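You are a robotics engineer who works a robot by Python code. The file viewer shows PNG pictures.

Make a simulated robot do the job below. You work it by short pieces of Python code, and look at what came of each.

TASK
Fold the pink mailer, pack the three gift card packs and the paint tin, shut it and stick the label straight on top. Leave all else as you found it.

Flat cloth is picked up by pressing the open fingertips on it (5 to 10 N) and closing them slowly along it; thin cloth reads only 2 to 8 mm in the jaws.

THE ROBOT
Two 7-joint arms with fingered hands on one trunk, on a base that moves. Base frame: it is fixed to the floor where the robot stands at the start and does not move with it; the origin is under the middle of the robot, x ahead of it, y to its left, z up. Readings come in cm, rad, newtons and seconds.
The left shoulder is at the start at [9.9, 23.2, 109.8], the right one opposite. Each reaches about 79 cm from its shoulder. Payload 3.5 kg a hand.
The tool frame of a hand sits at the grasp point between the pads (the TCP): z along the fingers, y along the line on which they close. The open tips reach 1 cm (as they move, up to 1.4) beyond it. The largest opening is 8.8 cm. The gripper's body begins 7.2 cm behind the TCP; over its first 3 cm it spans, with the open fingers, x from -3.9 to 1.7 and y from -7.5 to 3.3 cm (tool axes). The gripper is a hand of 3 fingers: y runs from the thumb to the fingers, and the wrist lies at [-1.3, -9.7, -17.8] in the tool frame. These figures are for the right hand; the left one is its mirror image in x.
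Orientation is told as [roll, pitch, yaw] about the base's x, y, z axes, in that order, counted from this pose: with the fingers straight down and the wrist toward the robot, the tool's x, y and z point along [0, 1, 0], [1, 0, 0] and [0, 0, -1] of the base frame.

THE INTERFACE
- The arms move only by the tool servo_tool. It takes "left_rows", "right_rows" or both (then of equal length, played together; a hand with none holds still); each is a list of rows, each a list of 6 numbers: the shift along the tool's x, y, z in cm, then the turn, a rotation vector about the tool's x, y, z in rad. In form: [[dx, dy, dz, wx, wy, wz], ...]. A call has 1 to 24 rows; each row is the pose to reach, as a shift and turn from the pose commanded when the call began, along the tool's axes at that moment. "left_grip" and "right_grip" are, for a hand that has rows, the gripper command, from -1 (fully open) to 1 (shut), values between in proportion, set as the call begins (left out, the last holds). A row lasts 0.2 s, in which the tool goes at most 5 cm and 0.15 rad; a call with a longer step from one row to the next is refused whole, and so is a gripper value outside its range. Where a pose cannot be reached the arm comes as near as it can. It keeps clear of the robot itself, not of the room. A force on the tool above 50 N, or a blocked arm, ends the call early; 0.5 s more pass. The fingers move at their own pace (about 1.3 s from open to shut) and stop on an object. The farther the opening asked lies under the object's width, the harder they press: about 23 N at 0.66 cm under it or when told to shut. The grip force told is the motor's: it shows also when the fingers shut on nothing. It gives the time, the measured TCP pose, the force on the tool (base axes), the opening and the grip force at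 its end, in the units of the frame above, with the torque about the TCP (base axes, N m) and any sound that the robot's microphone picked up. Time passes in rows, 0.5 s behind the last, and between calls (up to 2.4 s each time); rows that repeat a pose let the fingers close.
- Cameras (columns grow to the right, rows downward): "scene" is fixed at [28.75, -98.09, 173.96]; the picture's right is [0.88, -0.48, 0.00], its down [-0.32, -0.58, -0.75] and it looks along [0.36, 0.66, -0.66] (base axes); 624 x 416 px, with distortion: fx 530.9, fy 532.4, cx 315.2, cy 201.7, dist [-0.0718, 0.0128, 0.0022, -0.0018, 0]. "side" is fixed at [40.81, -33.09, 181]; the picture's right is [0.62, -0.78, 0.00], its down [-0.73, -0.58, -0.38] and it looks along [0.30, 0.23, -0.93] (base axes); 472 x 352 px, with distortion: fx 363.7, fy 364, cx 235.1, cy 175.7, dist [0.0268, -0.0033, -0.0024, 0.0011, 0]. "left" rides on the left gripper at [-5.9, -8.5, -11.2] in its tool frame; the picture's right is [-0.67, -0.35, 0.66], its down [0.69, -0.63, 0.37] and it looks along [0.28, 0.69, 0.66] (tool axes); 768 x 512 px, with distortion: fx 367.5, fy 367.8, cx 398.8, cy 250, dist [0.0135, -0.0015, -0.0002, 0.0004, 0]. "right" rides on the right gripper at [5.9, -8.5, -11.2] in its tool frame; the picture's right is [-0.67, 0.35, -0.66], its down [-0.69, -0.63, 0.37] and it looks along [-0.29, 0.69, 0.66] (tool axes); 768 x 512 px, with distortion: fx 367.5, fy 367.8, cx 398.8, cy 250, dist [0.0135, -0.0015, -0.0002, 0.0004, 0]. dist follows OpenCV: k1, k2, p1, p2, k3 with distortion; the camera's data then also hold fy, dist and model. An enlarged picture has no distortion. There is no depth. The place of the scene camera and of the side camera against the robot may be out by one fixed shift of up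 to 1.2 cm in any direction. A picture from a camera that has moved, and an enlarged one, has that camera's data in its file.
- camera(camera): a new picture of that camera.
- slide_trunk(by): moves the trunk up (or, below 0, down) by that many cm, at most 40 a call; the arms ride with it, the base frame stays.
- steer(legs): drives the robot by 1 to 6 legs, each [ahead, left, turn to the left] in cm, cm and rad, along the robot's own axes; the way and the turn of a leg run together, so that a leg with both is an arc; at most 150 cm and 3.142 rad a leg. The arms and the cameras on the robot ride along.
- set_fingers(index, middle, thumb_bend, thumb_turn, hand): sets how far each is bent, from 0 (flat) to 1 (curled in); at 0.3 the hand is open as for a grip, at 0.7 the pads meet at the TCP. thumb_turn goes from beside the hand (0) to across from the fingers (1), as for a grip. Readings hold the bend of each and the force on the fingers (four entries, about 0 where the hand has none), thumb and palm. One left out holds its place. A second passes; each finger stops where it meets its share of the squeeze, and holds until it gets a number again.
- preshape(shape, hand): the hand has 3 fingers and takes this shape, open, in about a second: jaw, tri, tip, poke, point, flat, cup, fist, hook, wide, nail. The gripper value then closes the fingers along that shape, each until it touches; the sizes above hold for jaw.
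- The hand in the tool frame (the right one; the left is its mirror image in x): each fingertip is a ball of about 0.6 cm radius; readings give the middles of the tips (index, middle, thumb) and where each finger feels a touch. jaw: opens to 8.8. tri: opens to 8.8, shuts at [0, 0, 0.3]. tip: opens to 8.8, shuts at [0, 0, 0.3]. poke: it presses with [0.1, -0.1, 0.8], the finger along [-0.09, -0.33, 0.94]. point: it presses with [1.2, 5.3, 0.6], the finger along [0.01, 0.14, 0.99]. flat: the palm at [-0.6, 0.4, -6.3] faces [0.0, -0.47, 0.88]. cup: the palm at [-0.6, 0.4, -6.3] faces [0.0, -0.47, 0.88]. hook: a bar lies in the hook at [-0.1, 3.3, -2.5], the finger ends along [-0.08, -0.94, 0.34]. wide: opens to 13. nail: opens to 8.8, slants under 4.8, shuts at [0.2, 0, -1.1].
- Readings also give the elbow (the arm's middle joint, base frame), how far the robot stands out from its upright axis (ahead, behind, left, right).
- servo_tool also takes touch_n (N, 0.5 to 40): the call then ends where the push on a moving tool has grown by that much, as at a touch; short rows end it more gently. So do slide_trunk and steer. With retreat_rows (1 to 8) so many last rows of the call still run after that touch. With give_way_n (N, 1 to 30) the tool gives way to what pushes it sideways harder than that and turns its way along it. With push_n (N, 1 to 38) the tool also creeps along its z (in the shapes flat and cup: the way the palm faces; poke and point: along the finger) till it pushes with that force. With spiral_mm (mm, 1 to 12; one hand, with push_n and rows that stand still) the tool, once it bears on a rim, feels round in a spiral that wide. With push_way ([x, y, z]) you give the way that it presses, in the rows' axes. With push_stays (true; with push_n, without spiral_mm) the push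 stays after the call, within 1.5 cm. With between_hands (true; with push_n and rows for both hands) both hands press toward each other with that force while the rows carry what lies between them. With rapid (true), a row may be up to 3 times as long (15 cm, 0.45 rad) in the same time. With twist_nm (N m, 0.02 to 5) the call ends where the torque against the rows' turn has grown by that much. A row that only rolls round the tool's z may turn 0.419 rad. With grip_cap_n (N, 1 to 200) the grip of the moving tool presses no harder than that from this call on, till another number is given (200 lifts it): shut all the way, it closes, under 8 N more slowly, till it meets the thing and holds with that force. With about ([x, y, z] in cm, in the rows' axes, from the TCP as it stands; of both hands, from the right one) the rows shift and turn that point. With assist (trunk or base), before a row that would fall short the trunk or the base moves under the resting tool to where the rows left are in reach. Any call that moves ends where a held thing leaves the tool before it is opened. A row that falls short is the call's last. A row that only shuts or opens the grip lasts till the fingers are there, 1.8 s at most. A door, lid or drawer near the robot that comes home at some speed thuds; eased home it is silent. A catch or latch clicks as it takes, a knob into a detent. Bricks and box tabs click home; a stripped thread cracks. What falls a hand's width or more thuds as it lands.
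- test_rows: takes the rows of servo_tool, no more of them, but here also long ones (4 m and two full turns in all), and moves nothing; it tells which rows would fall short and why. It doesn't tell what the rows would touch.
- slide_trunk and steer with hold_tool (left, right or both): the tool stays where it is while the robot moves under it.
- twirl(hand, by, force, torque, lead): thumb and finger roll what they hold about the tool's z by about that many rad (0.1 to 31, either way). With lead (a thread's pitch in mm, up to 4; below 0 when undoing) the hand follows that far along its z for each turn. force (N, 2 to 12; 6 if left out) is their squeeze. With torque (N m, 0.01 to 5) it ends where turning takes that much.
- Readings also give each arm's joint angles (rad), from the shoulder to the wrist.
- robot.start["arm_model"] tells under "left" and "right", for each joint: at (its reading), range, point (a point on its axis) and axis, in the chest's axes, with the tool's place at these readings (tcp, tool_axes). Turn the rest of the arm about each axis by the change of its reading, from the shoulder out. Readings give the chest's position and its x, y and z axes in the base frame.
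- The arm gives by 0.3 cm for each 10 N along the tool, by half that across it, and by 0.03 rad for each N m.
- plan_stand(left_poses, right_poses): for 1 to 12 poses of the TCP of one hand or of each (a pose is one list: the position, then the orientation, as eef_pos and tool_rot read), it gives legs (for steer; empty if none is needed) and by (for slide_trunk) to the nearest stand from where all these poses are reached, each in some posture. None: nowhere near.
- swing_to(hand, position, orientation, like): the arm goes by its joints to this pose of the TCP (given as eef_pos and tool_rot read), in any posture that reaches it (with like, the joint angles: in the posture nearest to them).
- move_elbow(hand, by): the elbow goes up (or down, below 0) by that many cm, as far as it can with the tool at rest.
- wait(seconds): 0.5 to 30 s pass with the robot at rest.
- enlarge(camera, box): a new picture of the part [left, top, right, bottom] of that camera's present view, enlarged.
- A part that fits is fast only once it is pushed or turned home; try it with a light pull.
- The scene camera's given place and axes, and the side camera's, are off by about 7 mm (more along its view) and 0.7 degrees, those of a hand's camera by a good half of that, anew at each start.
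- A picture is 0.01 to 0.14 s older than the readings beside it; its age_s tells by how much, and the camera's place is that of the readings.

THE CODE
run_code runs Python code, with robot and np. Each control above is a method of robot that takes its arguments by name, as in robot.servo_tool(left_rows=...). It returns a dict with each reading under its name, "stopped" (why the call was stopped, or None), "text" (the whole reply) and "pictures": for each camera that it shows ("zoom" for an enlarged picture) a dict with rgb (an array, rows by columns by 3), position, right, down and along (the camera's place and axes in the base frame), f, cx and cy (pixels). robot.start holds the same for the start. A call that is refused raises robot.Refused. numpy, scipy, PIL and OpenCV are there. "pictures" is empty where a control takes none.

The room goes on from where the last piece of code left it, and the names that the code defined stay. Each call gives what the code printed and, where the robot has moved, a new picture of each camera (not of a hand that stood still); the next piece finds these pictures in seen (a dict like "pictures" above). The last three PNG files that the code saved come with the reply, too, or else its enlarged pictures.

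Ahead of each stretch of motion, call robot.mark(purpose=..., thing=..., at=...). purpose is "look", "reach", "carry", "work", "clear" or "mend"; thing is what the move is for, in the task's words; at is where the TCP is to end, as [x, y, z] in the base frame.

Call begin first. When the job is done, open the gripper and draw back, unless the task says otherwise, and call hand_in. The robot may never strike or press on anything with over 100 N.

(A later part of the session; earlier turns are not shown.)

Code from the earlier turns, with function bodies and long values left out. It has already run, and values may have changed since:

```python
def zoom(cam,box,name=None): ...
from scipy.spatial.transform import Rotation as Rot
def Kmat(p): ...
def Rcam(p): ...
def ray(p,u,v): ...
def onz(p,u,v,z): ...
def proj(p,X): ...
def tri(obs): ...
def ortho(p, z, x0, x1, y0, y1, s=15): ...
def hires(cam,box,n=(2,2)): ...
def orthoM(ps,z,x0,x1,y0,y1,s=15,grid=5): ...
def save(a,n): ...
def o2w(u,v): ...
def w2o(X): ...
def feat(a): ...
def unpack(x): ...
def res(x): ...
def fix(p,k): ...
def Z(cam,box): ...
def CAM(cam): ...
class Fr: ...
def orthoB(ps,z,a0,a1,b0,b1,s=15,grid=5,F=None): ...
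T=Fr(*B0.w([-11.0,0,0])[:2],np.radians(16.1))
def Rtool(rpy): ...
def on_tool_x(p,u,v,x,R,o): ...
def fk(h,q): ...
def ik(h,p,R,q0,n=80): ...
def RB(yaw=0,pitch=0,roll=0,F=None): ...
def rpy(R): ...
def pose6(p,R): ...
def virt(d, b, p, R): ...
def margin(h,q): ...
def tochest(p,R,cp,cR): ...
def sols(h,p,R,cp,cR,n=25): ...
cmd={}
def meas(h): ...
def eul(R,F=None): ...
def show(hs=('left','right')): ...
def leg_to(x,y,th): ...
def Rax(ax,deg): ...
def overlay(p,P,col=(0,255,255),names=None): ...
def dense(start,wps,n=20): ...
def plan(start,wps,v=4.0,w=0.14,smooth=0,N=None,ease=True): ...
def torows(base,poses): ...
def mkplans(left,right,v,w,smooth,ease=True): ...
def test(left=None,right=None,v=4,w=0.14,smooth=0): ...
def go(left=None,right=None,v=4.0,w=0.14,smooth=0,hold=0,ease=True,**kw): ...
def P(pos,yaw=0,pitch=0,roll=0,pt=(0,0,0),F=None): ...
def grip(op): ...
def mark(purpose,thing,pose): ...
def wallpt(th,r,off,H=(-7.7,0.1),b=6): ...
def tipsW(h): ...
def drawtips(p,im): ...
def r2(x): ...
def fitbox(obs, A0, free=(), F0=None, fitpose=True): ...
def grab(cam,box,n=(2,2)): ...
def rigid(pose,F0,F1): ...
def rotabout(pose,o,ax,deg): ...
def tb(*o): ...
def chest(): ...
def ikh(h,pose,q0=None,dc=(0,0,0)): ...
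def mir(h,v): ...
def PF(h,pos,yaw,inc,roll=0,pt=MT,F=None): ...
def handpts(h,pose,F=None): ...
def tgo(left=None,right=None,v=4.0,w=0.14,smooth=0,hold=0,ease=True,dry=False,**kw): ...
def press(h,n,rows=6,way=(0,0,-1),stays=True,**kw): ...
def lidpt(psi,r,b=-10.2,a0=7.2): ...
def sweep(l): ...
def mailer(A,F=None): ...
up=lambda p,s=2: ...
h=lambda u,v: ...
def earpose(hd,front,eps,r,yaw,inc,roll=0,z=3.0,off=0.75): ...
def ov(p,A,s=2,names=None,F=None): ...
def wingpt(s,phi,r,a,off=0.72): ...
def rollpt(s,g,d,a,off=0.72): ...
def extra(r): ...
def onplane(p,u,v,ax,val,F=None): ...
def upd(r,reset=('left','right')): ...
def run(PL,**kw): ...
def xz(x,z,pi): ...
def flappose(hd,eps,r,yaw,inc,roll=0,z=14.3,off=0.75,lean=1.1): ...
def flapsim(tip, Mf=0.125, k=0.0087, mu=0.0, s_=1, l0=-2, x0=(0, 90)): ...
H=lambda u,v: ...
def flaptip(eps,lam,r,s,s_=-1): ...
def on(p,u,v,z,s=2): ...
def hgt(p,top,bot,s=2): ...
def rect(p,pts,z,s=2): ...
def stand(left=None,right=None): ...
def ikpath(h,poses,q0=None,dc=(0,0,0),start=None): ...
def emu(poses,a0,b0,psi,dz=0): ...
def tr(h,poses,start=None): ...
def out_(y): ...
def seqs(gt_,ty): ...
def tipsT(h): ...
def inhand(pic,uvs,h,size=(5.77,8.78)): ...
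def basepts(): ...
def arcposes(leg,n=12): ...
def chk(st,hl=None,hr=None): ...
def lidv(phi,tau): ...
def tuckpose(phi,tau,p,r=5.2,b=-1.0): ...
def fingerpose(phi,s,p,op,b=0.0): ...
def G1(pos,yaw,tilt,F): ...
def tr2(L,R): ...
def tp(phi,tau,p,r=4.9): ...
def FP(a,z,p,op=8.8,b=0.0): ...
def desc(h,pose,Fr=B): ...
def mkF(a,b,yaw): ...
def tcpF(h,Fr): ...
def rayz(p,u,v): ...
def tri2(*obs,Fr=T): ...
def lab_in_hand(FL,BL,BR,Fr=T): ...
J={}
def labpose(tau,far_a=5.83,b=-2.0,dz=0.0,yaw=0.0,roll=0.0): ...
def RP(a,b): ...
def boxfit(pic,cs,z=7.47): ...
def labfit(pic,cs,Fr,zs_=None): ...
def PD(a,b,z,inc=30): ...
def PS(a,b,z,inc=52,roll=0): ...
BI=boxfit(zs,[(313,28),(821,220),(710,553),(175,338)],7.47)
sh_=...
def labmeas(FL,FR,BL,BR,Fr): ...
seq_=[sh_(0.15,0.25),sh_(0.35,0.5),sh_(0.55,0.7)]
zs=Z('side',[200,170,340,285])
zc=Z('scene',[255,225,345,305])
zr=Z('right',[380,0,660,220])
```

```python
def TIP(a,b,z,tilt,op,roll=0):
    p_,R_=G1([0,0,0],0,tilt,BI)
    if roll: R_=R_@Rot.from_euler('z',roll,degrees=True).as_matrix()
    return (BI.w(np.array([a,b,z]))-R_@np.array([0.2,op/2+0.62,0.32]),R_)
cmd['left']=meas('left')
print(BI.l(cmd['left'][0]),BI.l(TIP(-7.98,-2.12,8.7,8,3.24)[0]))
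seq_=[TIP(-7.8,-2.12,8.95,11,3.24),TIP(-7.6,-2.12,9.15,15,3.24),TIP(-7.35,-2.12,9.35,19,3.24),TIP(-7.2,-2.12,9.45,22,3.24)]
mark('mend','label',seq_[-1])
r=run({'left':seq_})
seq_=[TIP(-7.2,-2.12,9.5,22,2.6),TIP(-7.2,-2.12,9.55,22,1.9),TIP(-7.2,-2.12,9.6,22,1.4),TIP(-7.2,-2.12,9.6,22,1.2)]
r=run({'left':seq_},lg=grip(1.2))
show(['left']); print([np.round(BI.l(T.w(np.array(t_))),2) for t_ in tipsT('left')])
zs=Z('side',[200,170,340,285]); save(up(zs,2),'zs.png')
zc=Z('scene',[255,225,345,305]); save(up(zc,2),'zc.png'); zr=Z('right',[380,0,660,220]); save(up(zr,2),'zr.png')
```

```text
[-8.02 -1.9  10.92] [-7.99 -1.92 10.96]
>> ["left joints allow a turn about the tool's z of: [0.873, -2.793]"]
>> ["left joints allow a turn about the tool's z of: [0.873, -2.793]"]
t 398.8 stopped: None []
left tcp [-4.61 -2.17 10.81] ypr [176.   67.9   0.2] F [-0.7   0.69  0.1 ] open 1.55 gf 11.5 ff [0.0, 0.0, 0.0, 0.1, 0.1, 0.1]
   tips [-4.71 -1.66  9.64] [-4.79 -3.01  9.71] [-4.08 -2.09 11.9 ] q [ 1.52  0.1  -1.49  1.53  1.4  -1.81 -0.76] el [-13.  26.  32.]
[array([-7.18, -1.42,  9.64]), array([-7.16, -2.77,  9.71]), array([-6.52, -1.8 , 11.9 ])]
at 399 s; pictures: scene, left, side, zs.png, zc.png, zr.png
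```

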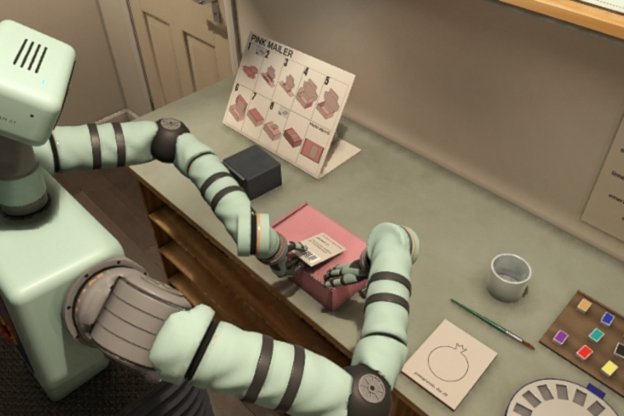

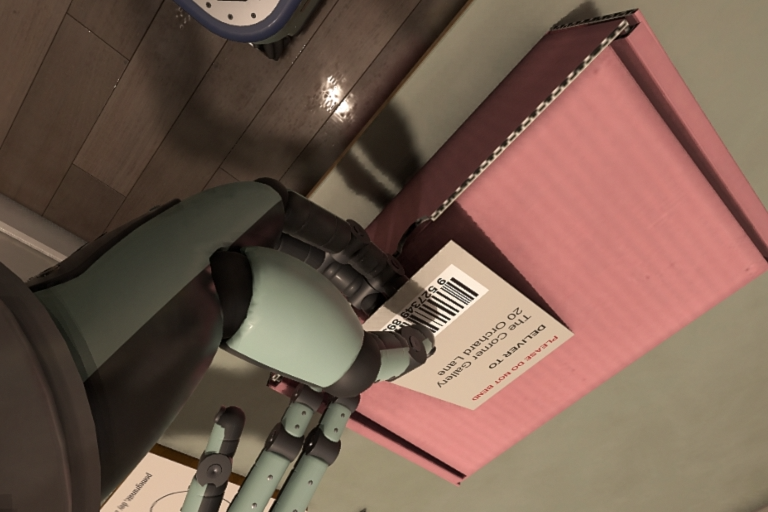

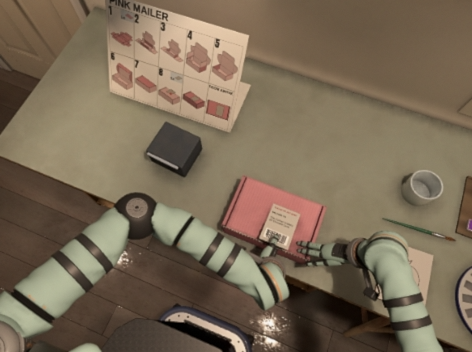

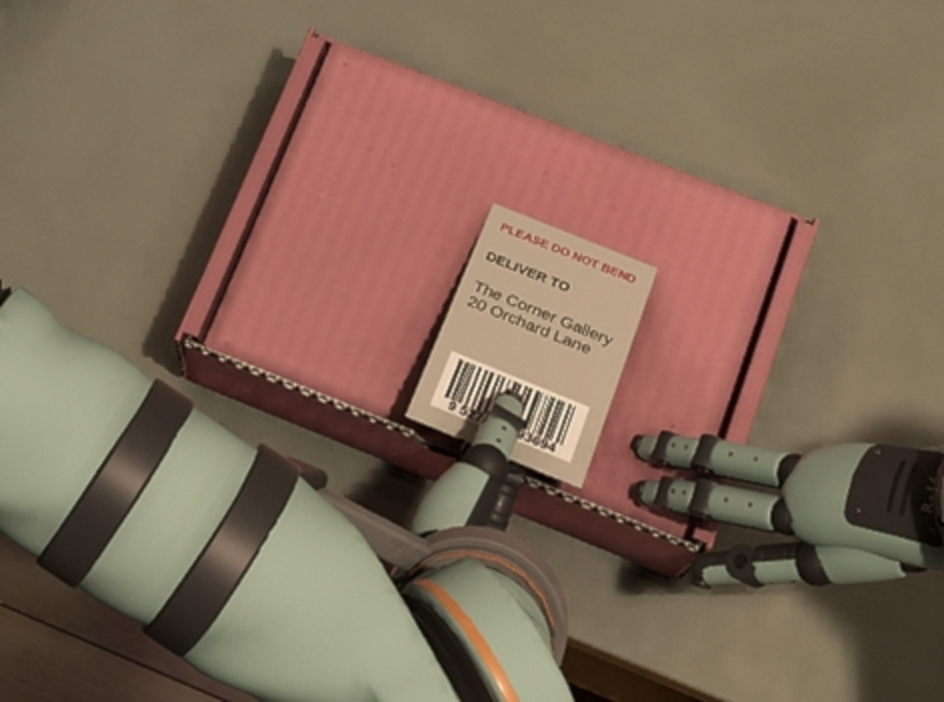

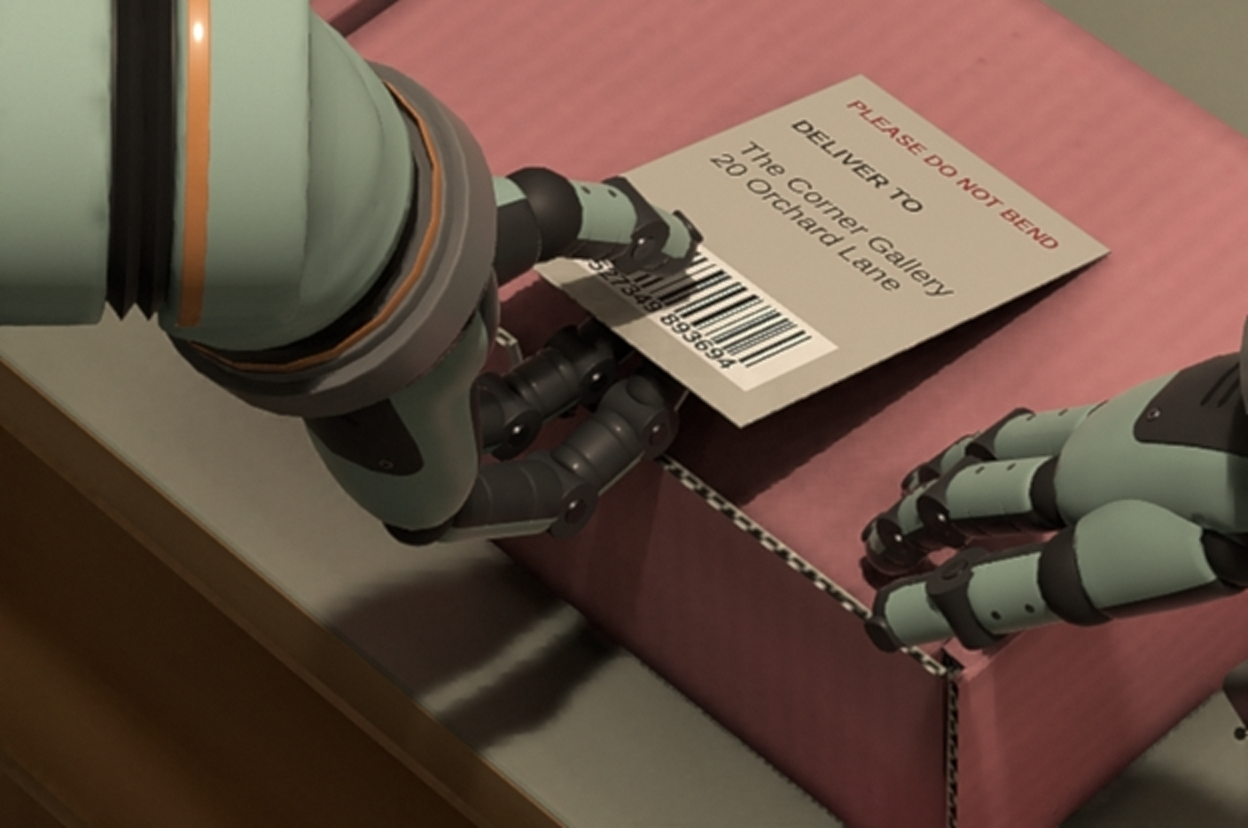

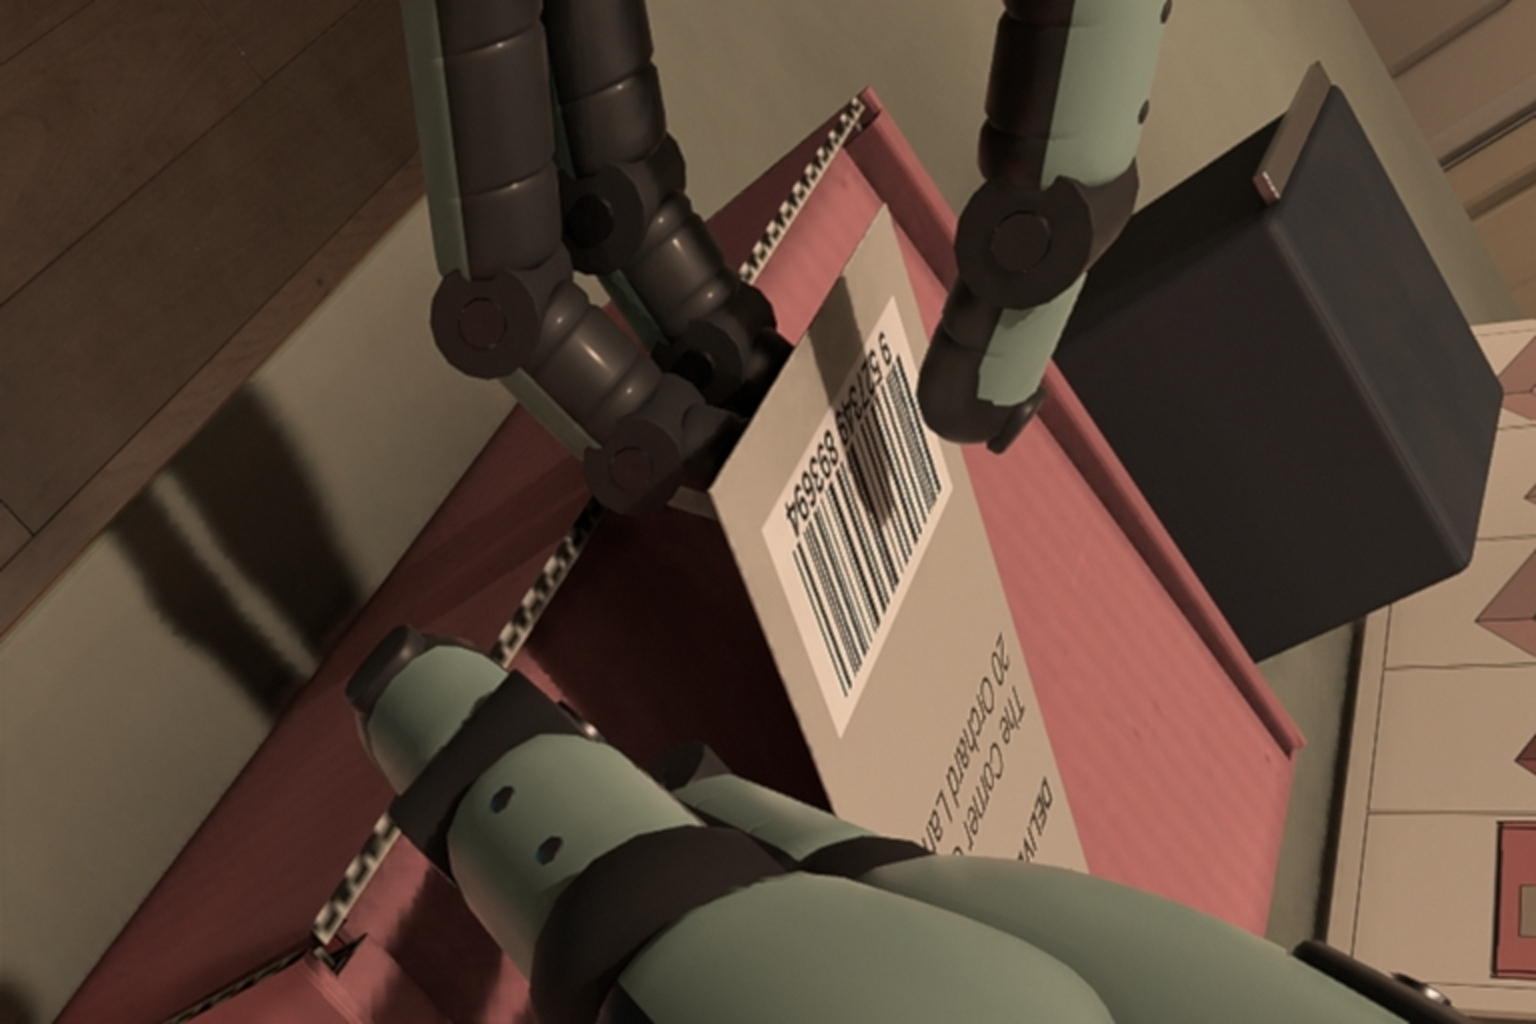

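```python
cmd['left']=meas('left'); cmd['right']=meas('right'); p0_,R0_=cmd['left']
print(BI.l(cmd['right'][0]))
Rp_=[PS(-4.6,-8.6,9.6),PS(1.0,-9.0,11.5,45),PS(4.8,-8.5,11.5,38)]
print(tr('right',Rp_+[PS(4.8,-2.0,8.3,38)]))
mark('mend','label',sh_(0,-0.2))
r=tgo(left=[sh_(0,-0.1),sh_(0,-0.2),sh_(0,-0.2)],right=Rp_,v=1.7,w=0.1,smooth=1,hold=1,lg=1,grip_cap_n=6)
show(); print([np.round(BI.l(T.w(np.array(t_))),2) for t_ in tipsT('left')])
zs=Z('side',[200,170,340,285]); save(up(zs,2),'zs.png')
zc=Z('scene',[265,215,365,295]); save(up(zc,2),'zc.png'); zl=Z('left',[330,180,660,470]); save(up(zl,2),'zl.png')
```

```text
[ -6.   -17.     7.65]
every row is in reach
>> ["left joints allow a turn about the tool's z of: [0.873, -2.793]", "right joints allow a turn about the tool's z of: [2.793, -0.698]"]
t 401.7 stopped: None []
left tcp [-4.56 -2.29 10.51] ypr [176.   67.9   0.2] F [ 0.39  0.18 -0.4 ] open 0.01 gf 6.2 ff [3.3, 2.1, 0.0, 0.0, 5.4, 0.0]
   tips [-4.43 -1.75 10.15] [-4.42 -3.24 10.16] [-4.14 -2.29 10.96] q [ 1.52  0.1  -1.49  1.54  1.4  -1.81 -0.75] el [-13.  26.  32.]
right tcp [  4.74 -18.39   8.87] ypr [84.   0.1  0.2] F [-0.97  0.26 -0.3 ] open 8.07 gf 0.0 ff [0.0, 0.0, 0.1, 0.0, 0.1, 0.0]
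   tips [  4.7  -10.31  10.92] [ 6.63 -9.67 10.49] [  1.9  -13.28  12.8 ] q [ 0.94  0.83 -0.56  1.09  2.21 -1.75 -0.76] el [-24. -31.  27.]
[array([-6.9 , -1.48, 10.15]), array([-6.77, -2.97, 10.16]), array([-6.57, -2.  , 10.96])]
at 402 s; pictures: scene, right, left, side, zs.png, zc.png, zl.png
```

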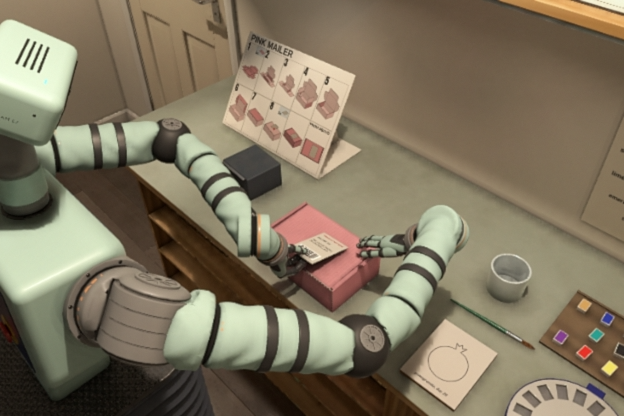

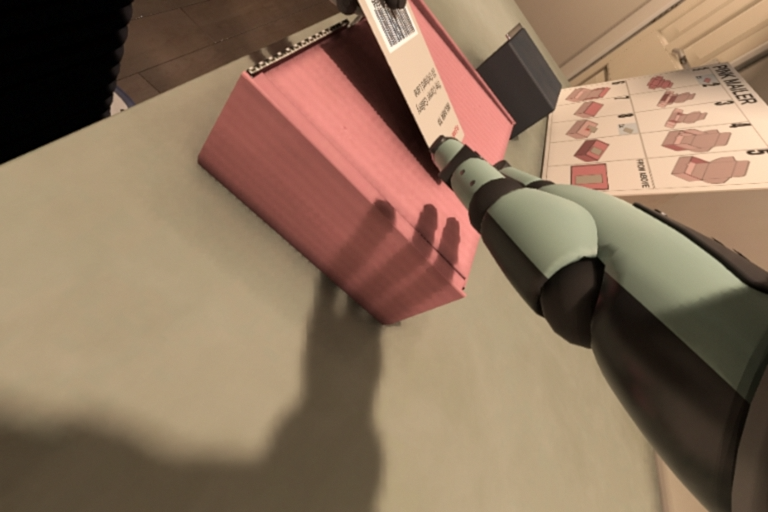

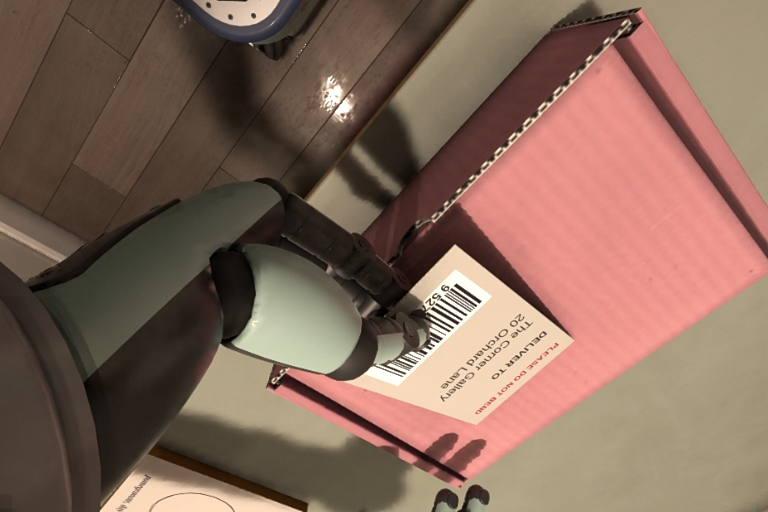

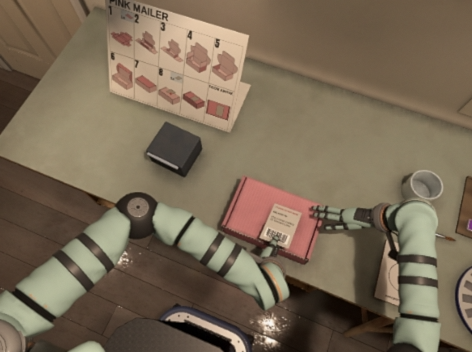

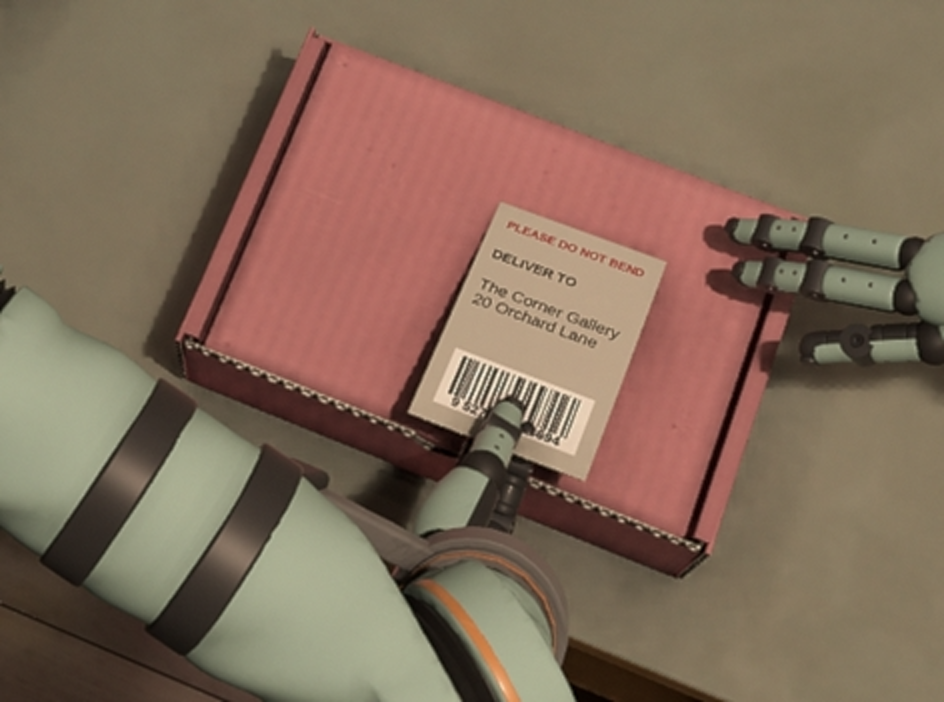

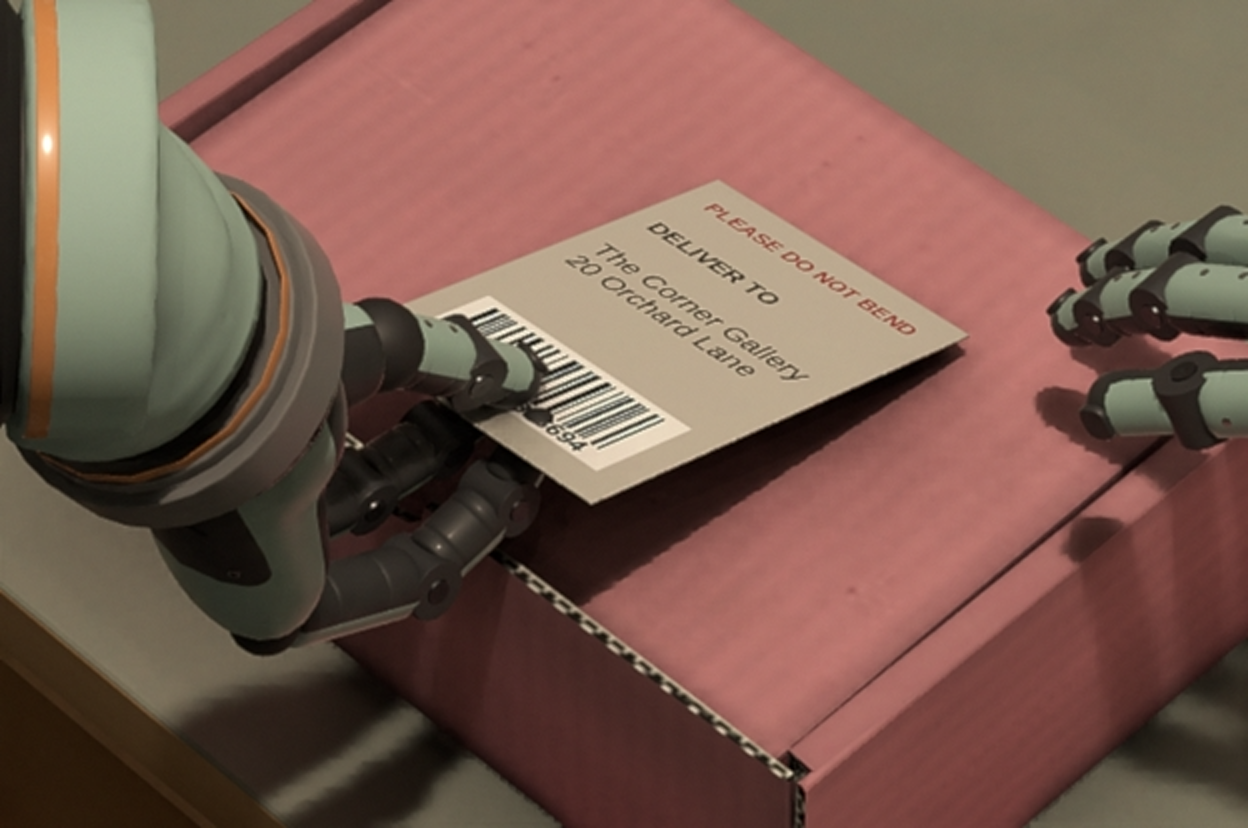

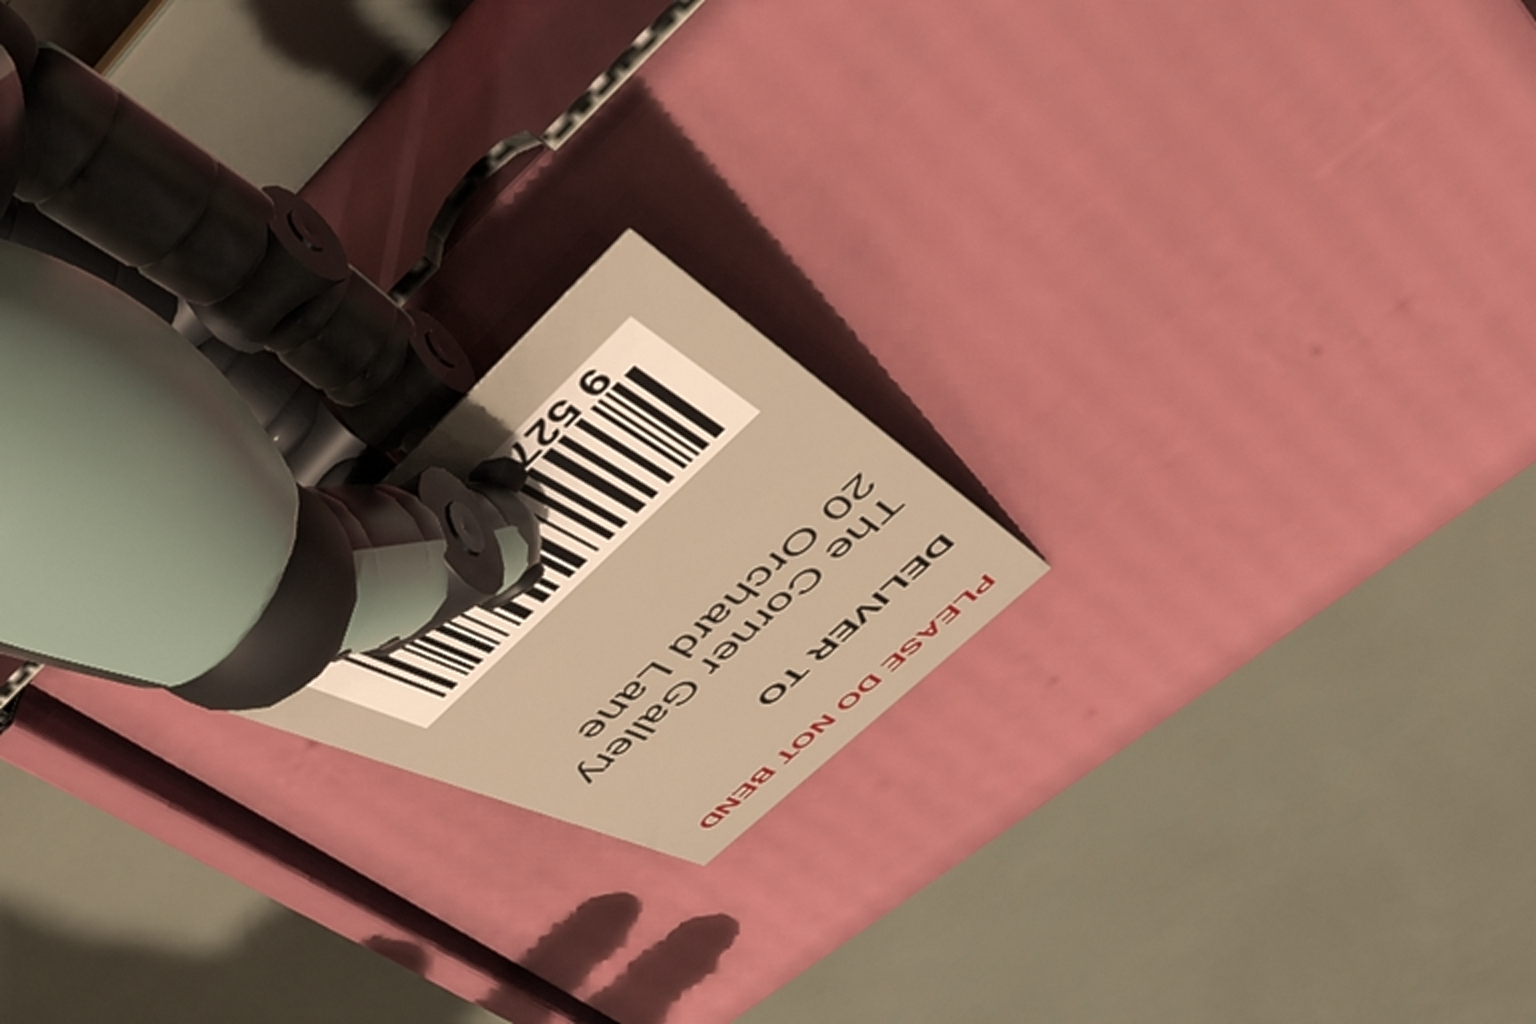

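```python
q=labmeas(((zs,407,412),(zl,630,228)),((zs,585,481),(zc,591,504)),((zs,501,202),(zc,719,179),(zl,1051,568)),((zs,666,261),(zc,969,335),(zl,704,865)),BI)
cmd['left']=meas('left')
c_,Rl_=lab_in_hand(q[0],q[2],q[3],BI); print(c_,Rl_)
BF=BI
lp_=labpose(16.0,far_a=5.83,b=-2.0,dz=0.12,roll=-0.5)
print(BI.l(lp_[0]), BI.l(lp_[0]+lp_[1]@J['PIP']), BI.l(lp_[0]+lp_[1]@np.array([-0.9,3.1,-2.2])))
```

```text
FL [-7.64  1.6   9.95] [0.08, 0.08]
FR [-7.78 -6.   11.18] [0.0, 0.0]
BL [3.31 1.25 7.26] [0.04, 0.12, 0.12]
BR [ 3.23 -6.34  7.91] [0.07, 0.1, 0.16]
tilt 15.2 roll -7.0 yaw -1.80 far mid [ 3.27 -2.54  7.59] near mid [-7.71 -2.2  10.57]
[ 0.35 -0.34  5.03] [[ 0.03 -1.   -0.08]
 [-0.14  0.07 -0.99]
 [ 0.99  0.04 -0.14]]
[-4.4  -1.85 10.93] [-7.66 -2.99  8.91] [-7.69 -0.85  9.07]
at 402 s; pictures: none, as the robot has not moved
```

```python
BLp=tri2((zs,501,202),(zc,719,179),Fr=BI); BRp=tri2((zs,666,261),(zc,969,335),Fr=BI); FRp=tri2((zs,585,481),(zc,591,504),Fr=BI)
print(BLp,BRp,FRp)
print('bc',tri2((zs,454,347),(zc,492,295),Fr=BI),tri2((zs,594,401),(zc,692,430),Fr=BI),tri2((zs,575,454),(zc,596,470),Fr=BI))
ex=BRp[0]-FRp[0]; ey=BLp[0]-BRp[0]
print(np.linalg.norm(ex),np.linalg.norm(ey),'tilt',np.degrees(np.arcsin(ex[2]/np.linalg.norm(ex))),'roll',np.degrees(np.arcsin(ey[2]/np.linalg.norm(ey))),'yaw',np.degrees(np.arctan2(ex[1],ex[0])))
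c_,Rl_=lab_in_hand(FRp[0]+ey,BLp[0],BRp[0],BI); print(c_,Rl_)
lp_=labpose(16.0,far_a=5.83,b=-2.0,dz=0.12,roll=-0.5)
print(BI.l(lp_[0]), BI.l(lp_[0]+lp_[1]@J['PIP']), BI.l(lp_[0]+lp_[1]@np.array([-0.9,3.1,-2.2])))
```

```text
(array([3.26, 1.21, 7.49]), [0.01, 0.01]) (array([ 3.26, -6.31,  8.  ]), [0.0, 0.0]) (array([-7.78, -6.  , 11.18]), [0.0, 0.0])
bc (array([-4.13,  0.8 ,  9.54]), [0.06, 0.06]) (array([-4.25, -5.34, 10.1 ]), [0.03, 0.03]) (array([-6.87, -5.26, 10.93]), [0.03, 0.03])
11.491359607901932 7.542488189032773 tilt -16.05030031169596 roll -3.9258382037783406 yaw -1.6325034789725734
[ 0.37 -0.69  4.83] [[ 0.03 -1.   -0.06]
 [-0.11  0.06 -0.99]
 [ 0.99  0.04 -0.1 ]]
[-4.42 -1.76 10.33] [-7.6  -2.93  8.2 ] [-7.63 -0.78  8.34]
at 402 s; pictures: none, as the robot has not moved
```

```python
lp_=labpose(18.0,far_a=5.85,b=-2.0,dz=0.12,roll=-0.5)
lm_=labpose(17.5,far_a=4.4,b=-2.25,dz=0.7,roll=-2.0)
print(BI.l(lp_[0]), BI.l(lp_[0]+lp_[1]@J['PIP']), BI.l(lp_[0]+lp_[1]@np.array([-0.9,3.1,-2.2])))
rh_=PS(4.9,-2.0,10.2,40,0)
print(handpts('right',rh_,BI))
mark('mend','label',lp_)
r=tgo(left=[lm_,lp_],right=[PS(4.9,-5,11.3,39),rh_],v=1.4,w=0.05,smooth=1,hold=1)
show(); print([np.round(BI.l(T.w(np.array(t_))),2) for t_ in tipsT('right')])
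zs=Z('side',[200,170,340,285]); save(up(zs,2),'zs.png')
zc=Z('scene',[265,215,365,295]); save(up(zc,2),'zc.png'); zl=Z('left',[330,180,660,470]); save(up(zl,2),'zl.png')
```

```text
[-4.29 -1.76 10.69] [-7.55 -2.93  8.67] [-7.57 -0.78  8.81]
i[ 3.1 -2.8 10.6] m[ 5.  -2.  10.2] th[ 0.5 -6.  12.5] mcp[ 3.8 -8.4 15.2] fl[  4.9 -15.5  20. ] wr[  4.7 -20.6  26.3] cam[ -2.5 -19.6  20.5]
>> ["left joints allow a turn about the tool's z of: [0.873, -2.618]", "right joints allow a turn about the tool's z of: [2.618, -0.873]"]
t 403.3 stopped: None []
left tcp [-1.91 -2.37 10.82] ypr [169.3  65.8  -7.7] F [0.12 0.6  0.  ] open 0.01 gf 6.2 ff [3.1, 2.0, 0.1, 0.0, 5.0, 0.1]
   tips [-1.8  -1.81 10.49] [-1.77 -3.27 10.35] [-1.48 -2.39 11.26] q [ 1.54  0.07 -1.46  1.41  1.45 -1.8  -0.88] el [-14.  24.  33.]
right tcp [  5.71 -12.1    8.6 ] ypr [83.5 -0.4 -0.1] F [-0.61 -0.2  -0.1 ] open 8.07 gf 0.0 ff [0.0, 0.0, 0.0, 0.0, 0.0, 0.0]
   tips [ 5.72 -4.04 10.71] [ 7.66 -3.41 10.3 ] [ 2.89 -7.   12.56] q [ 0.96  0.74 -0.6   1.16  2.11 -1.66 -0.68] el [-23. -28.  26.]
[array([ 3.4 , -2.99, 10.71]), array([ 5.28, -2.23, 10.3 ]), array([ 0.79, -6.16, 12.56])]
at 403 s; pictures: scene, right, left, side, zs.png, zc.png, zl.png
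```

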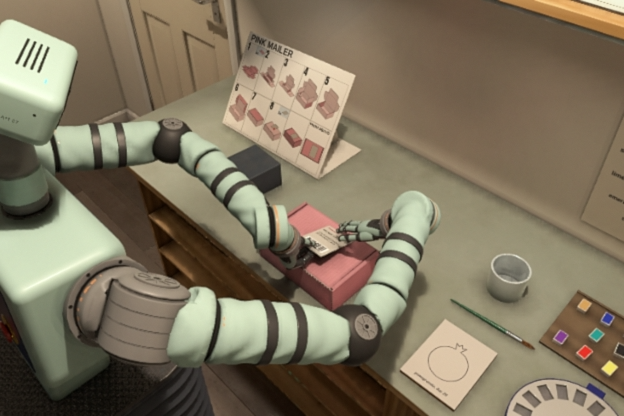

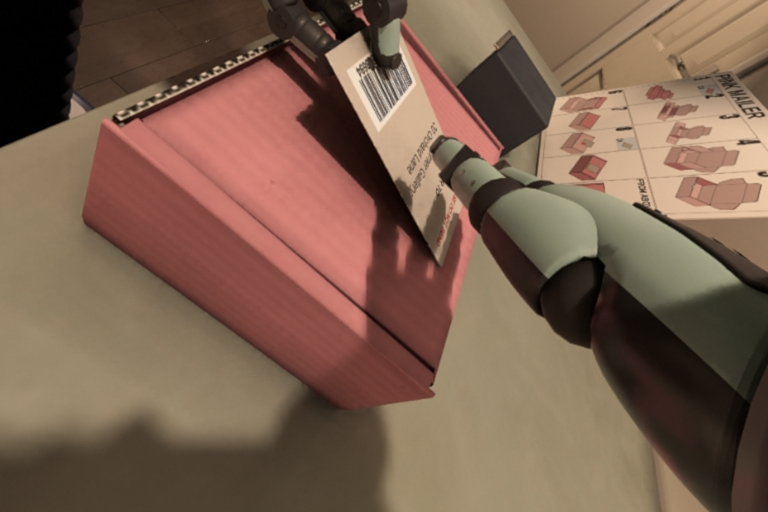

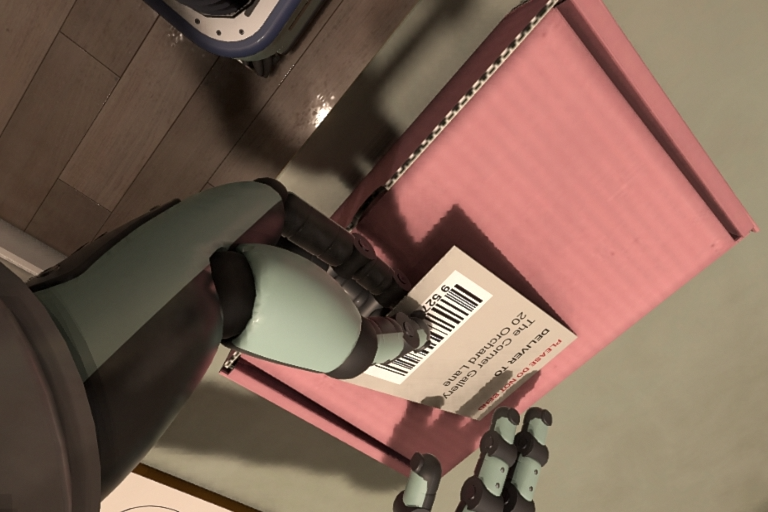

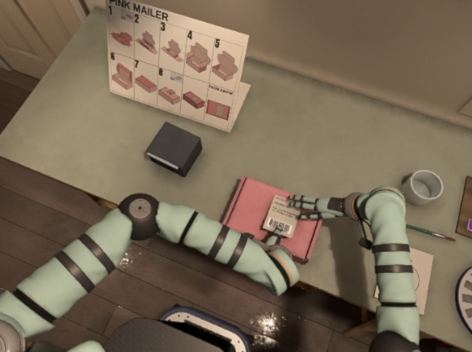

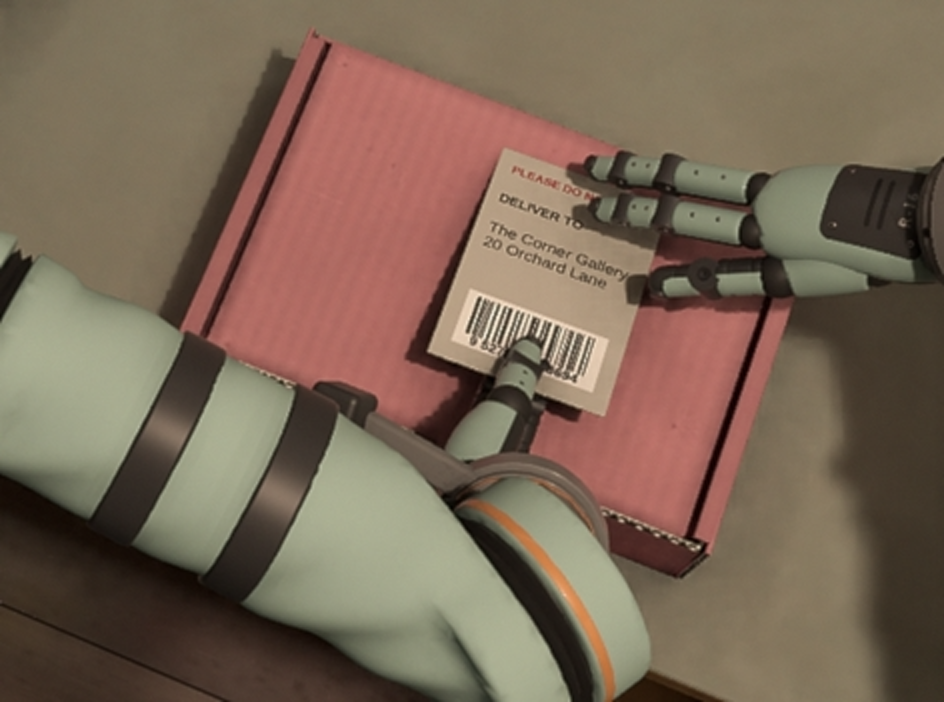

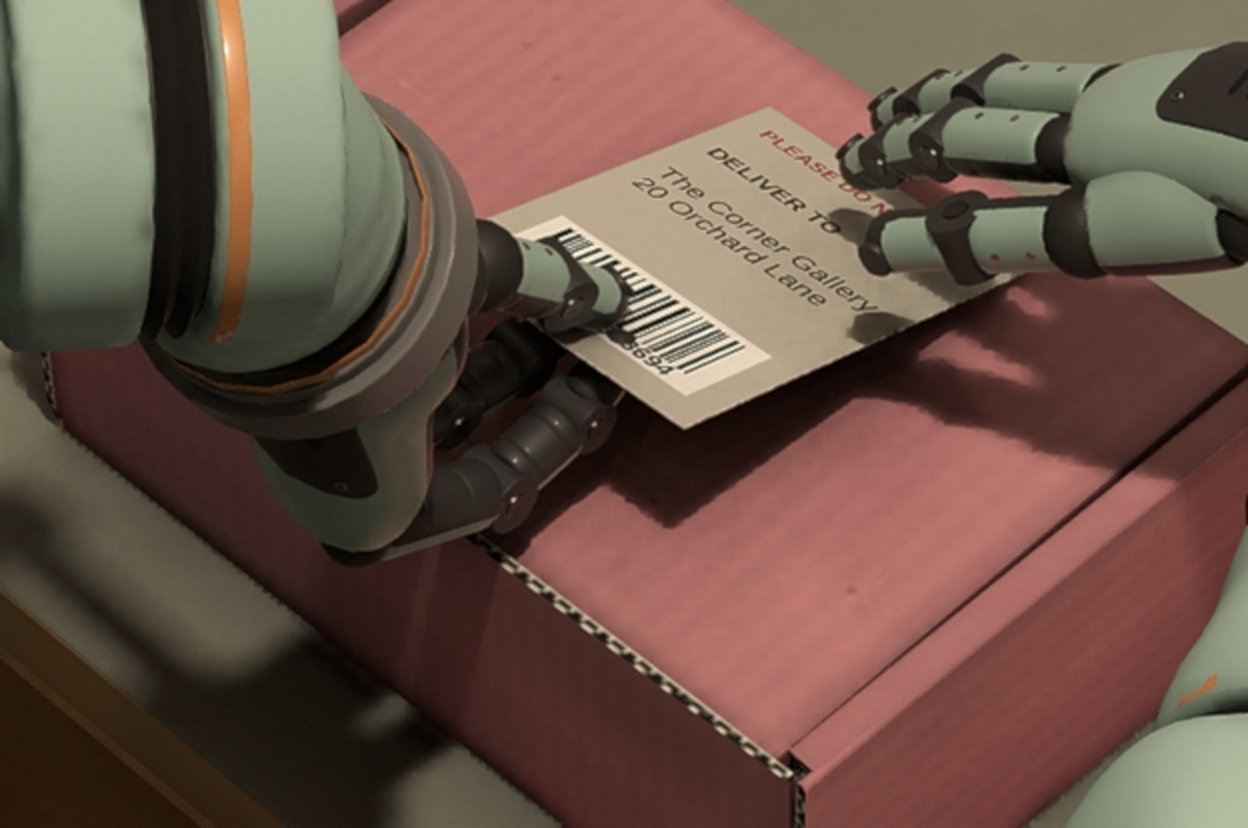

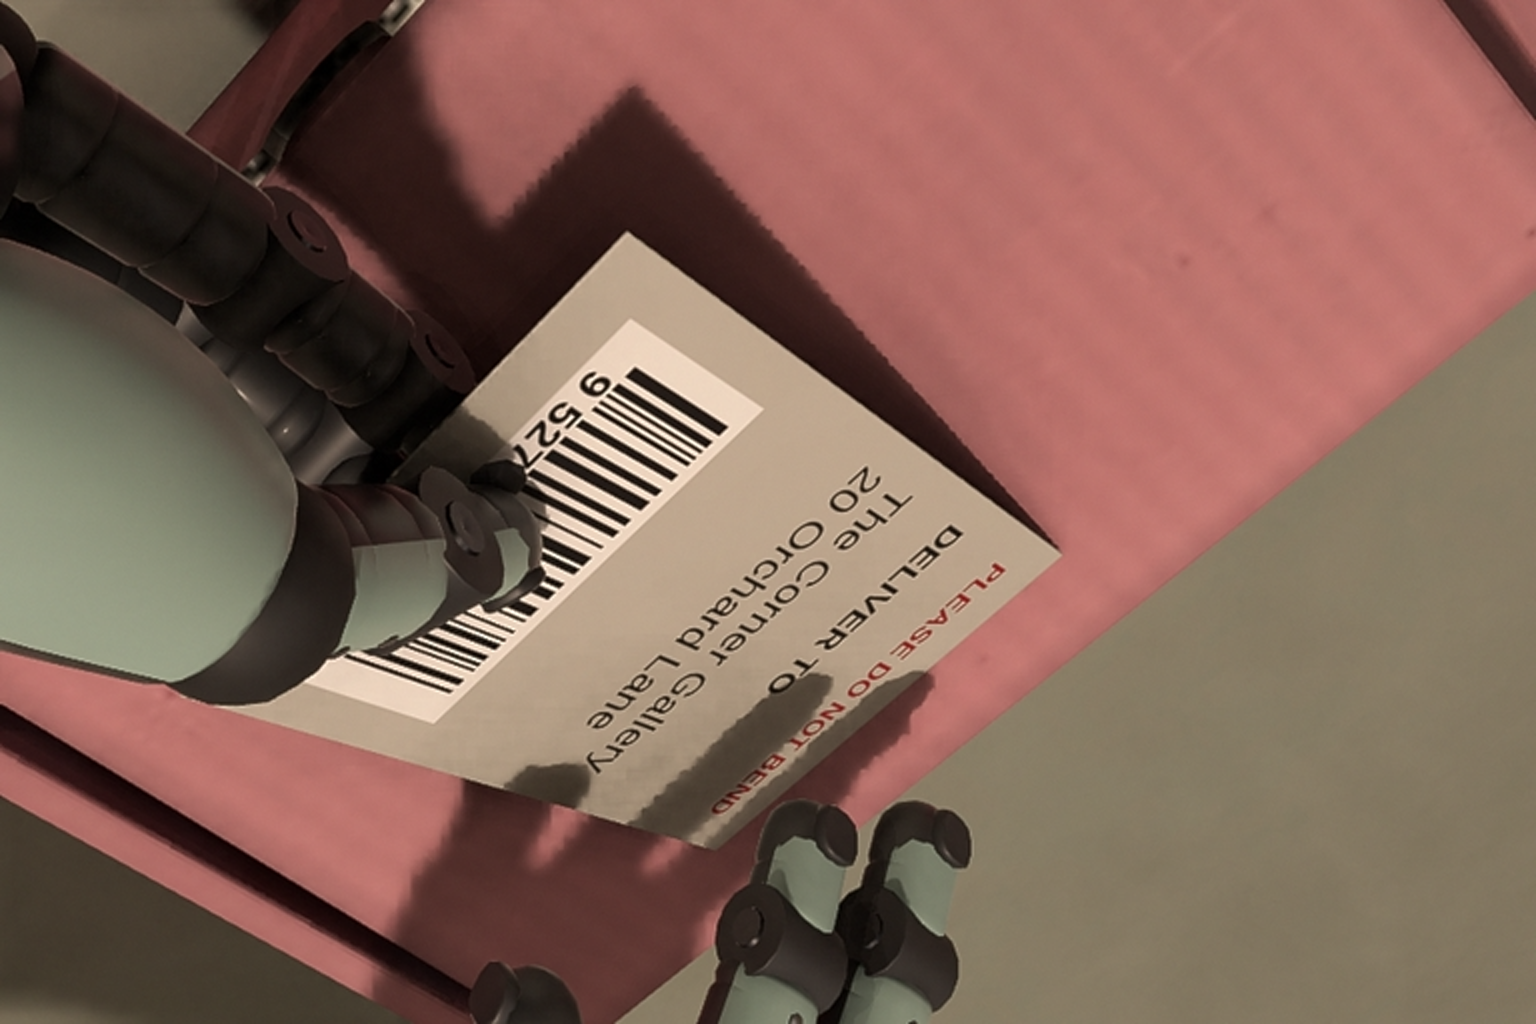

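```python
BLp=tri2((zs,504,148),(zc,769,107),Fr=BI); FRp=tri2((zs,605,416),(zc,685,430),Fr=BI)
b1=tri2((zs,472,288),(zc,563,214),Fr=BI); b2=tri2((zs,609,340),(zc,772,357),Fr=BI); b3=tri2((zs,591,392),(zc,686,395),Fr=BI)
print(BLp,FRp,b1,b2,b3,sep='\n')
ey=b1[0]-b2[0]; ey/=np.linalg.norm(ey); BRv=BLp[0]-7.62*ey; ex=BRv-FRp[0]
print('BR',BRv,np.linalg.norm(ex),'tilt',np.degrees(np.arcsin(ex[2]/np.linalg.norm(ex))),'roll',np.degrees(np.arcsin(ey[2])),'yaw',np.degrees(np.arctan2(ex[1],ex[0])),'yaw short',np.degrees(np.arctan2(-ey[0],ey[1])))
print('FL side',BI.l(T.w(on(zs,427,351,10.95))))
print('zl',tri2((zs,504,148),(zl,1062,551),Fr=BI),tri2((zs,427,351),(zl,627,231),Fr=BI))
```

```text
(array([5.64, 1.95, 7.58]), [0.01, 0.01])
(array([-4.96, -5.89, 11.09]), [0.01, 0.01])
(array([-1.68,  1.01, 10.11]), [0.02, 0.02])
(array([-1.58, -5.07, 10.06]), [0.01, 0.01])
(array([-4.14, -5.06, 10.86]), [0.03, 0.03])
BR [ 5.77 -5.67  7.52] 11.310497687053623 tilt -18.415443713765004 roll 0.44963271705812663 yaw 1.133653151581561 yaw short 1.0077484933954346
FL side [-5.13  1.78 10.95]
zl (array([5.73, 1.95, 7.29]), [0.01, 0.01]) (array([-5.11,  1.72, 10.64]), [0.09, 0.09])
at 403 s; pictures: none, as the robot has not moved
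```

```python
cmd['left']=meas('left'); cmd['right']=meas('right'); p0_,R0_=cmd['left']
lp_=(p0_+BI.R@np.array([0.1,0.03,-0.05]),Rot.from_euler('z',-1.0,degrees=True).as_matrix()@R0_)
rp_=PS(4.75,-2.0,8.62,42,16)
print(handpts('right',rp_,BI), tr('right',[rp_]))
mark('mend','label',rp_)
r=tgo(left=[lp_],right=[rp_],v=0.6,w=0.07,hold=1)
press('right',2.0,rows=3,stays=True)
show(); print([np.round(BI.l(T.w(np.array(t_))),2) for t_ in tipsT('right')])
zs=Z('side',[200,170,340,285]); save(up(zs,2),'zs.png')
zc=Z('scene',[265,215,365,295]); save(up(zc,2),'zc.png'); zl=Z('left',[330,180,660,470]); save(up(zl,2),'zl.png')
```

```text
i[ 3.  -2.4  9.4] m[ 4.9 -2.   8.6] th[ 0.3 -5.1 11.9] mcp[ 3.6 -8.1 14.1] fl[  4.4 -15.2  18.9] wr[  4.7 -20.1  25.3] cam[ -3.3 -17.9  21.1] every row is in reach
>> ["left joints allow a turn about the tool's z of: [0.873, -2.618]", "right joints allow a turn about the tool's z of: [2.618, -0.698]"]
["right joints allow a turn about the tool's z of: [2.618, -0.698]"]
t 406.0 stopped: None []
left tcp [-1.75 -2.19 10.73] ypr [167.5  65.4  -8.5] F [-0.12 -0.6   0.3 ] open 0.01 gf 6.7 ff [3.2, 2.1, 0.0, 0.0, 5.1, 0.0]
   tips [-1.62 -1.62 10.4 ] [-1.58 -3.09 10.36] [-1.31 -2.22 11.17] q [ 1.53  0.08 -1.46  1.41  1.45 -1.79 -0.91] el [-14.  25.  33.]
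right tcp [  3.39 -11.32   7.49] ypr [73.3  3.4 12. ] F [-0.37  0.14  0.8 ] open 8.07 gf 0.2 ff [0.1, 0.8, 0.0, 0.1, 0.0, 0.0]
   tips [ 5.31 -3.39  9.21] [ 7.16 -3.    8.47] [ 2.46 -5.78 11.74] q [ 0.98  0.75 -0.68  1.16  2.15 -1.68 -0.39] el [-22. -28.  26.]
[array([ 2.94, -2.38,  9.21]), array([ 4.76, -1.86,  8.47]), array([ 0.28, -4.98, 11.74])]
at 406 s; pictures: scene, right, side, zs.png, zc.png, zl.png
```

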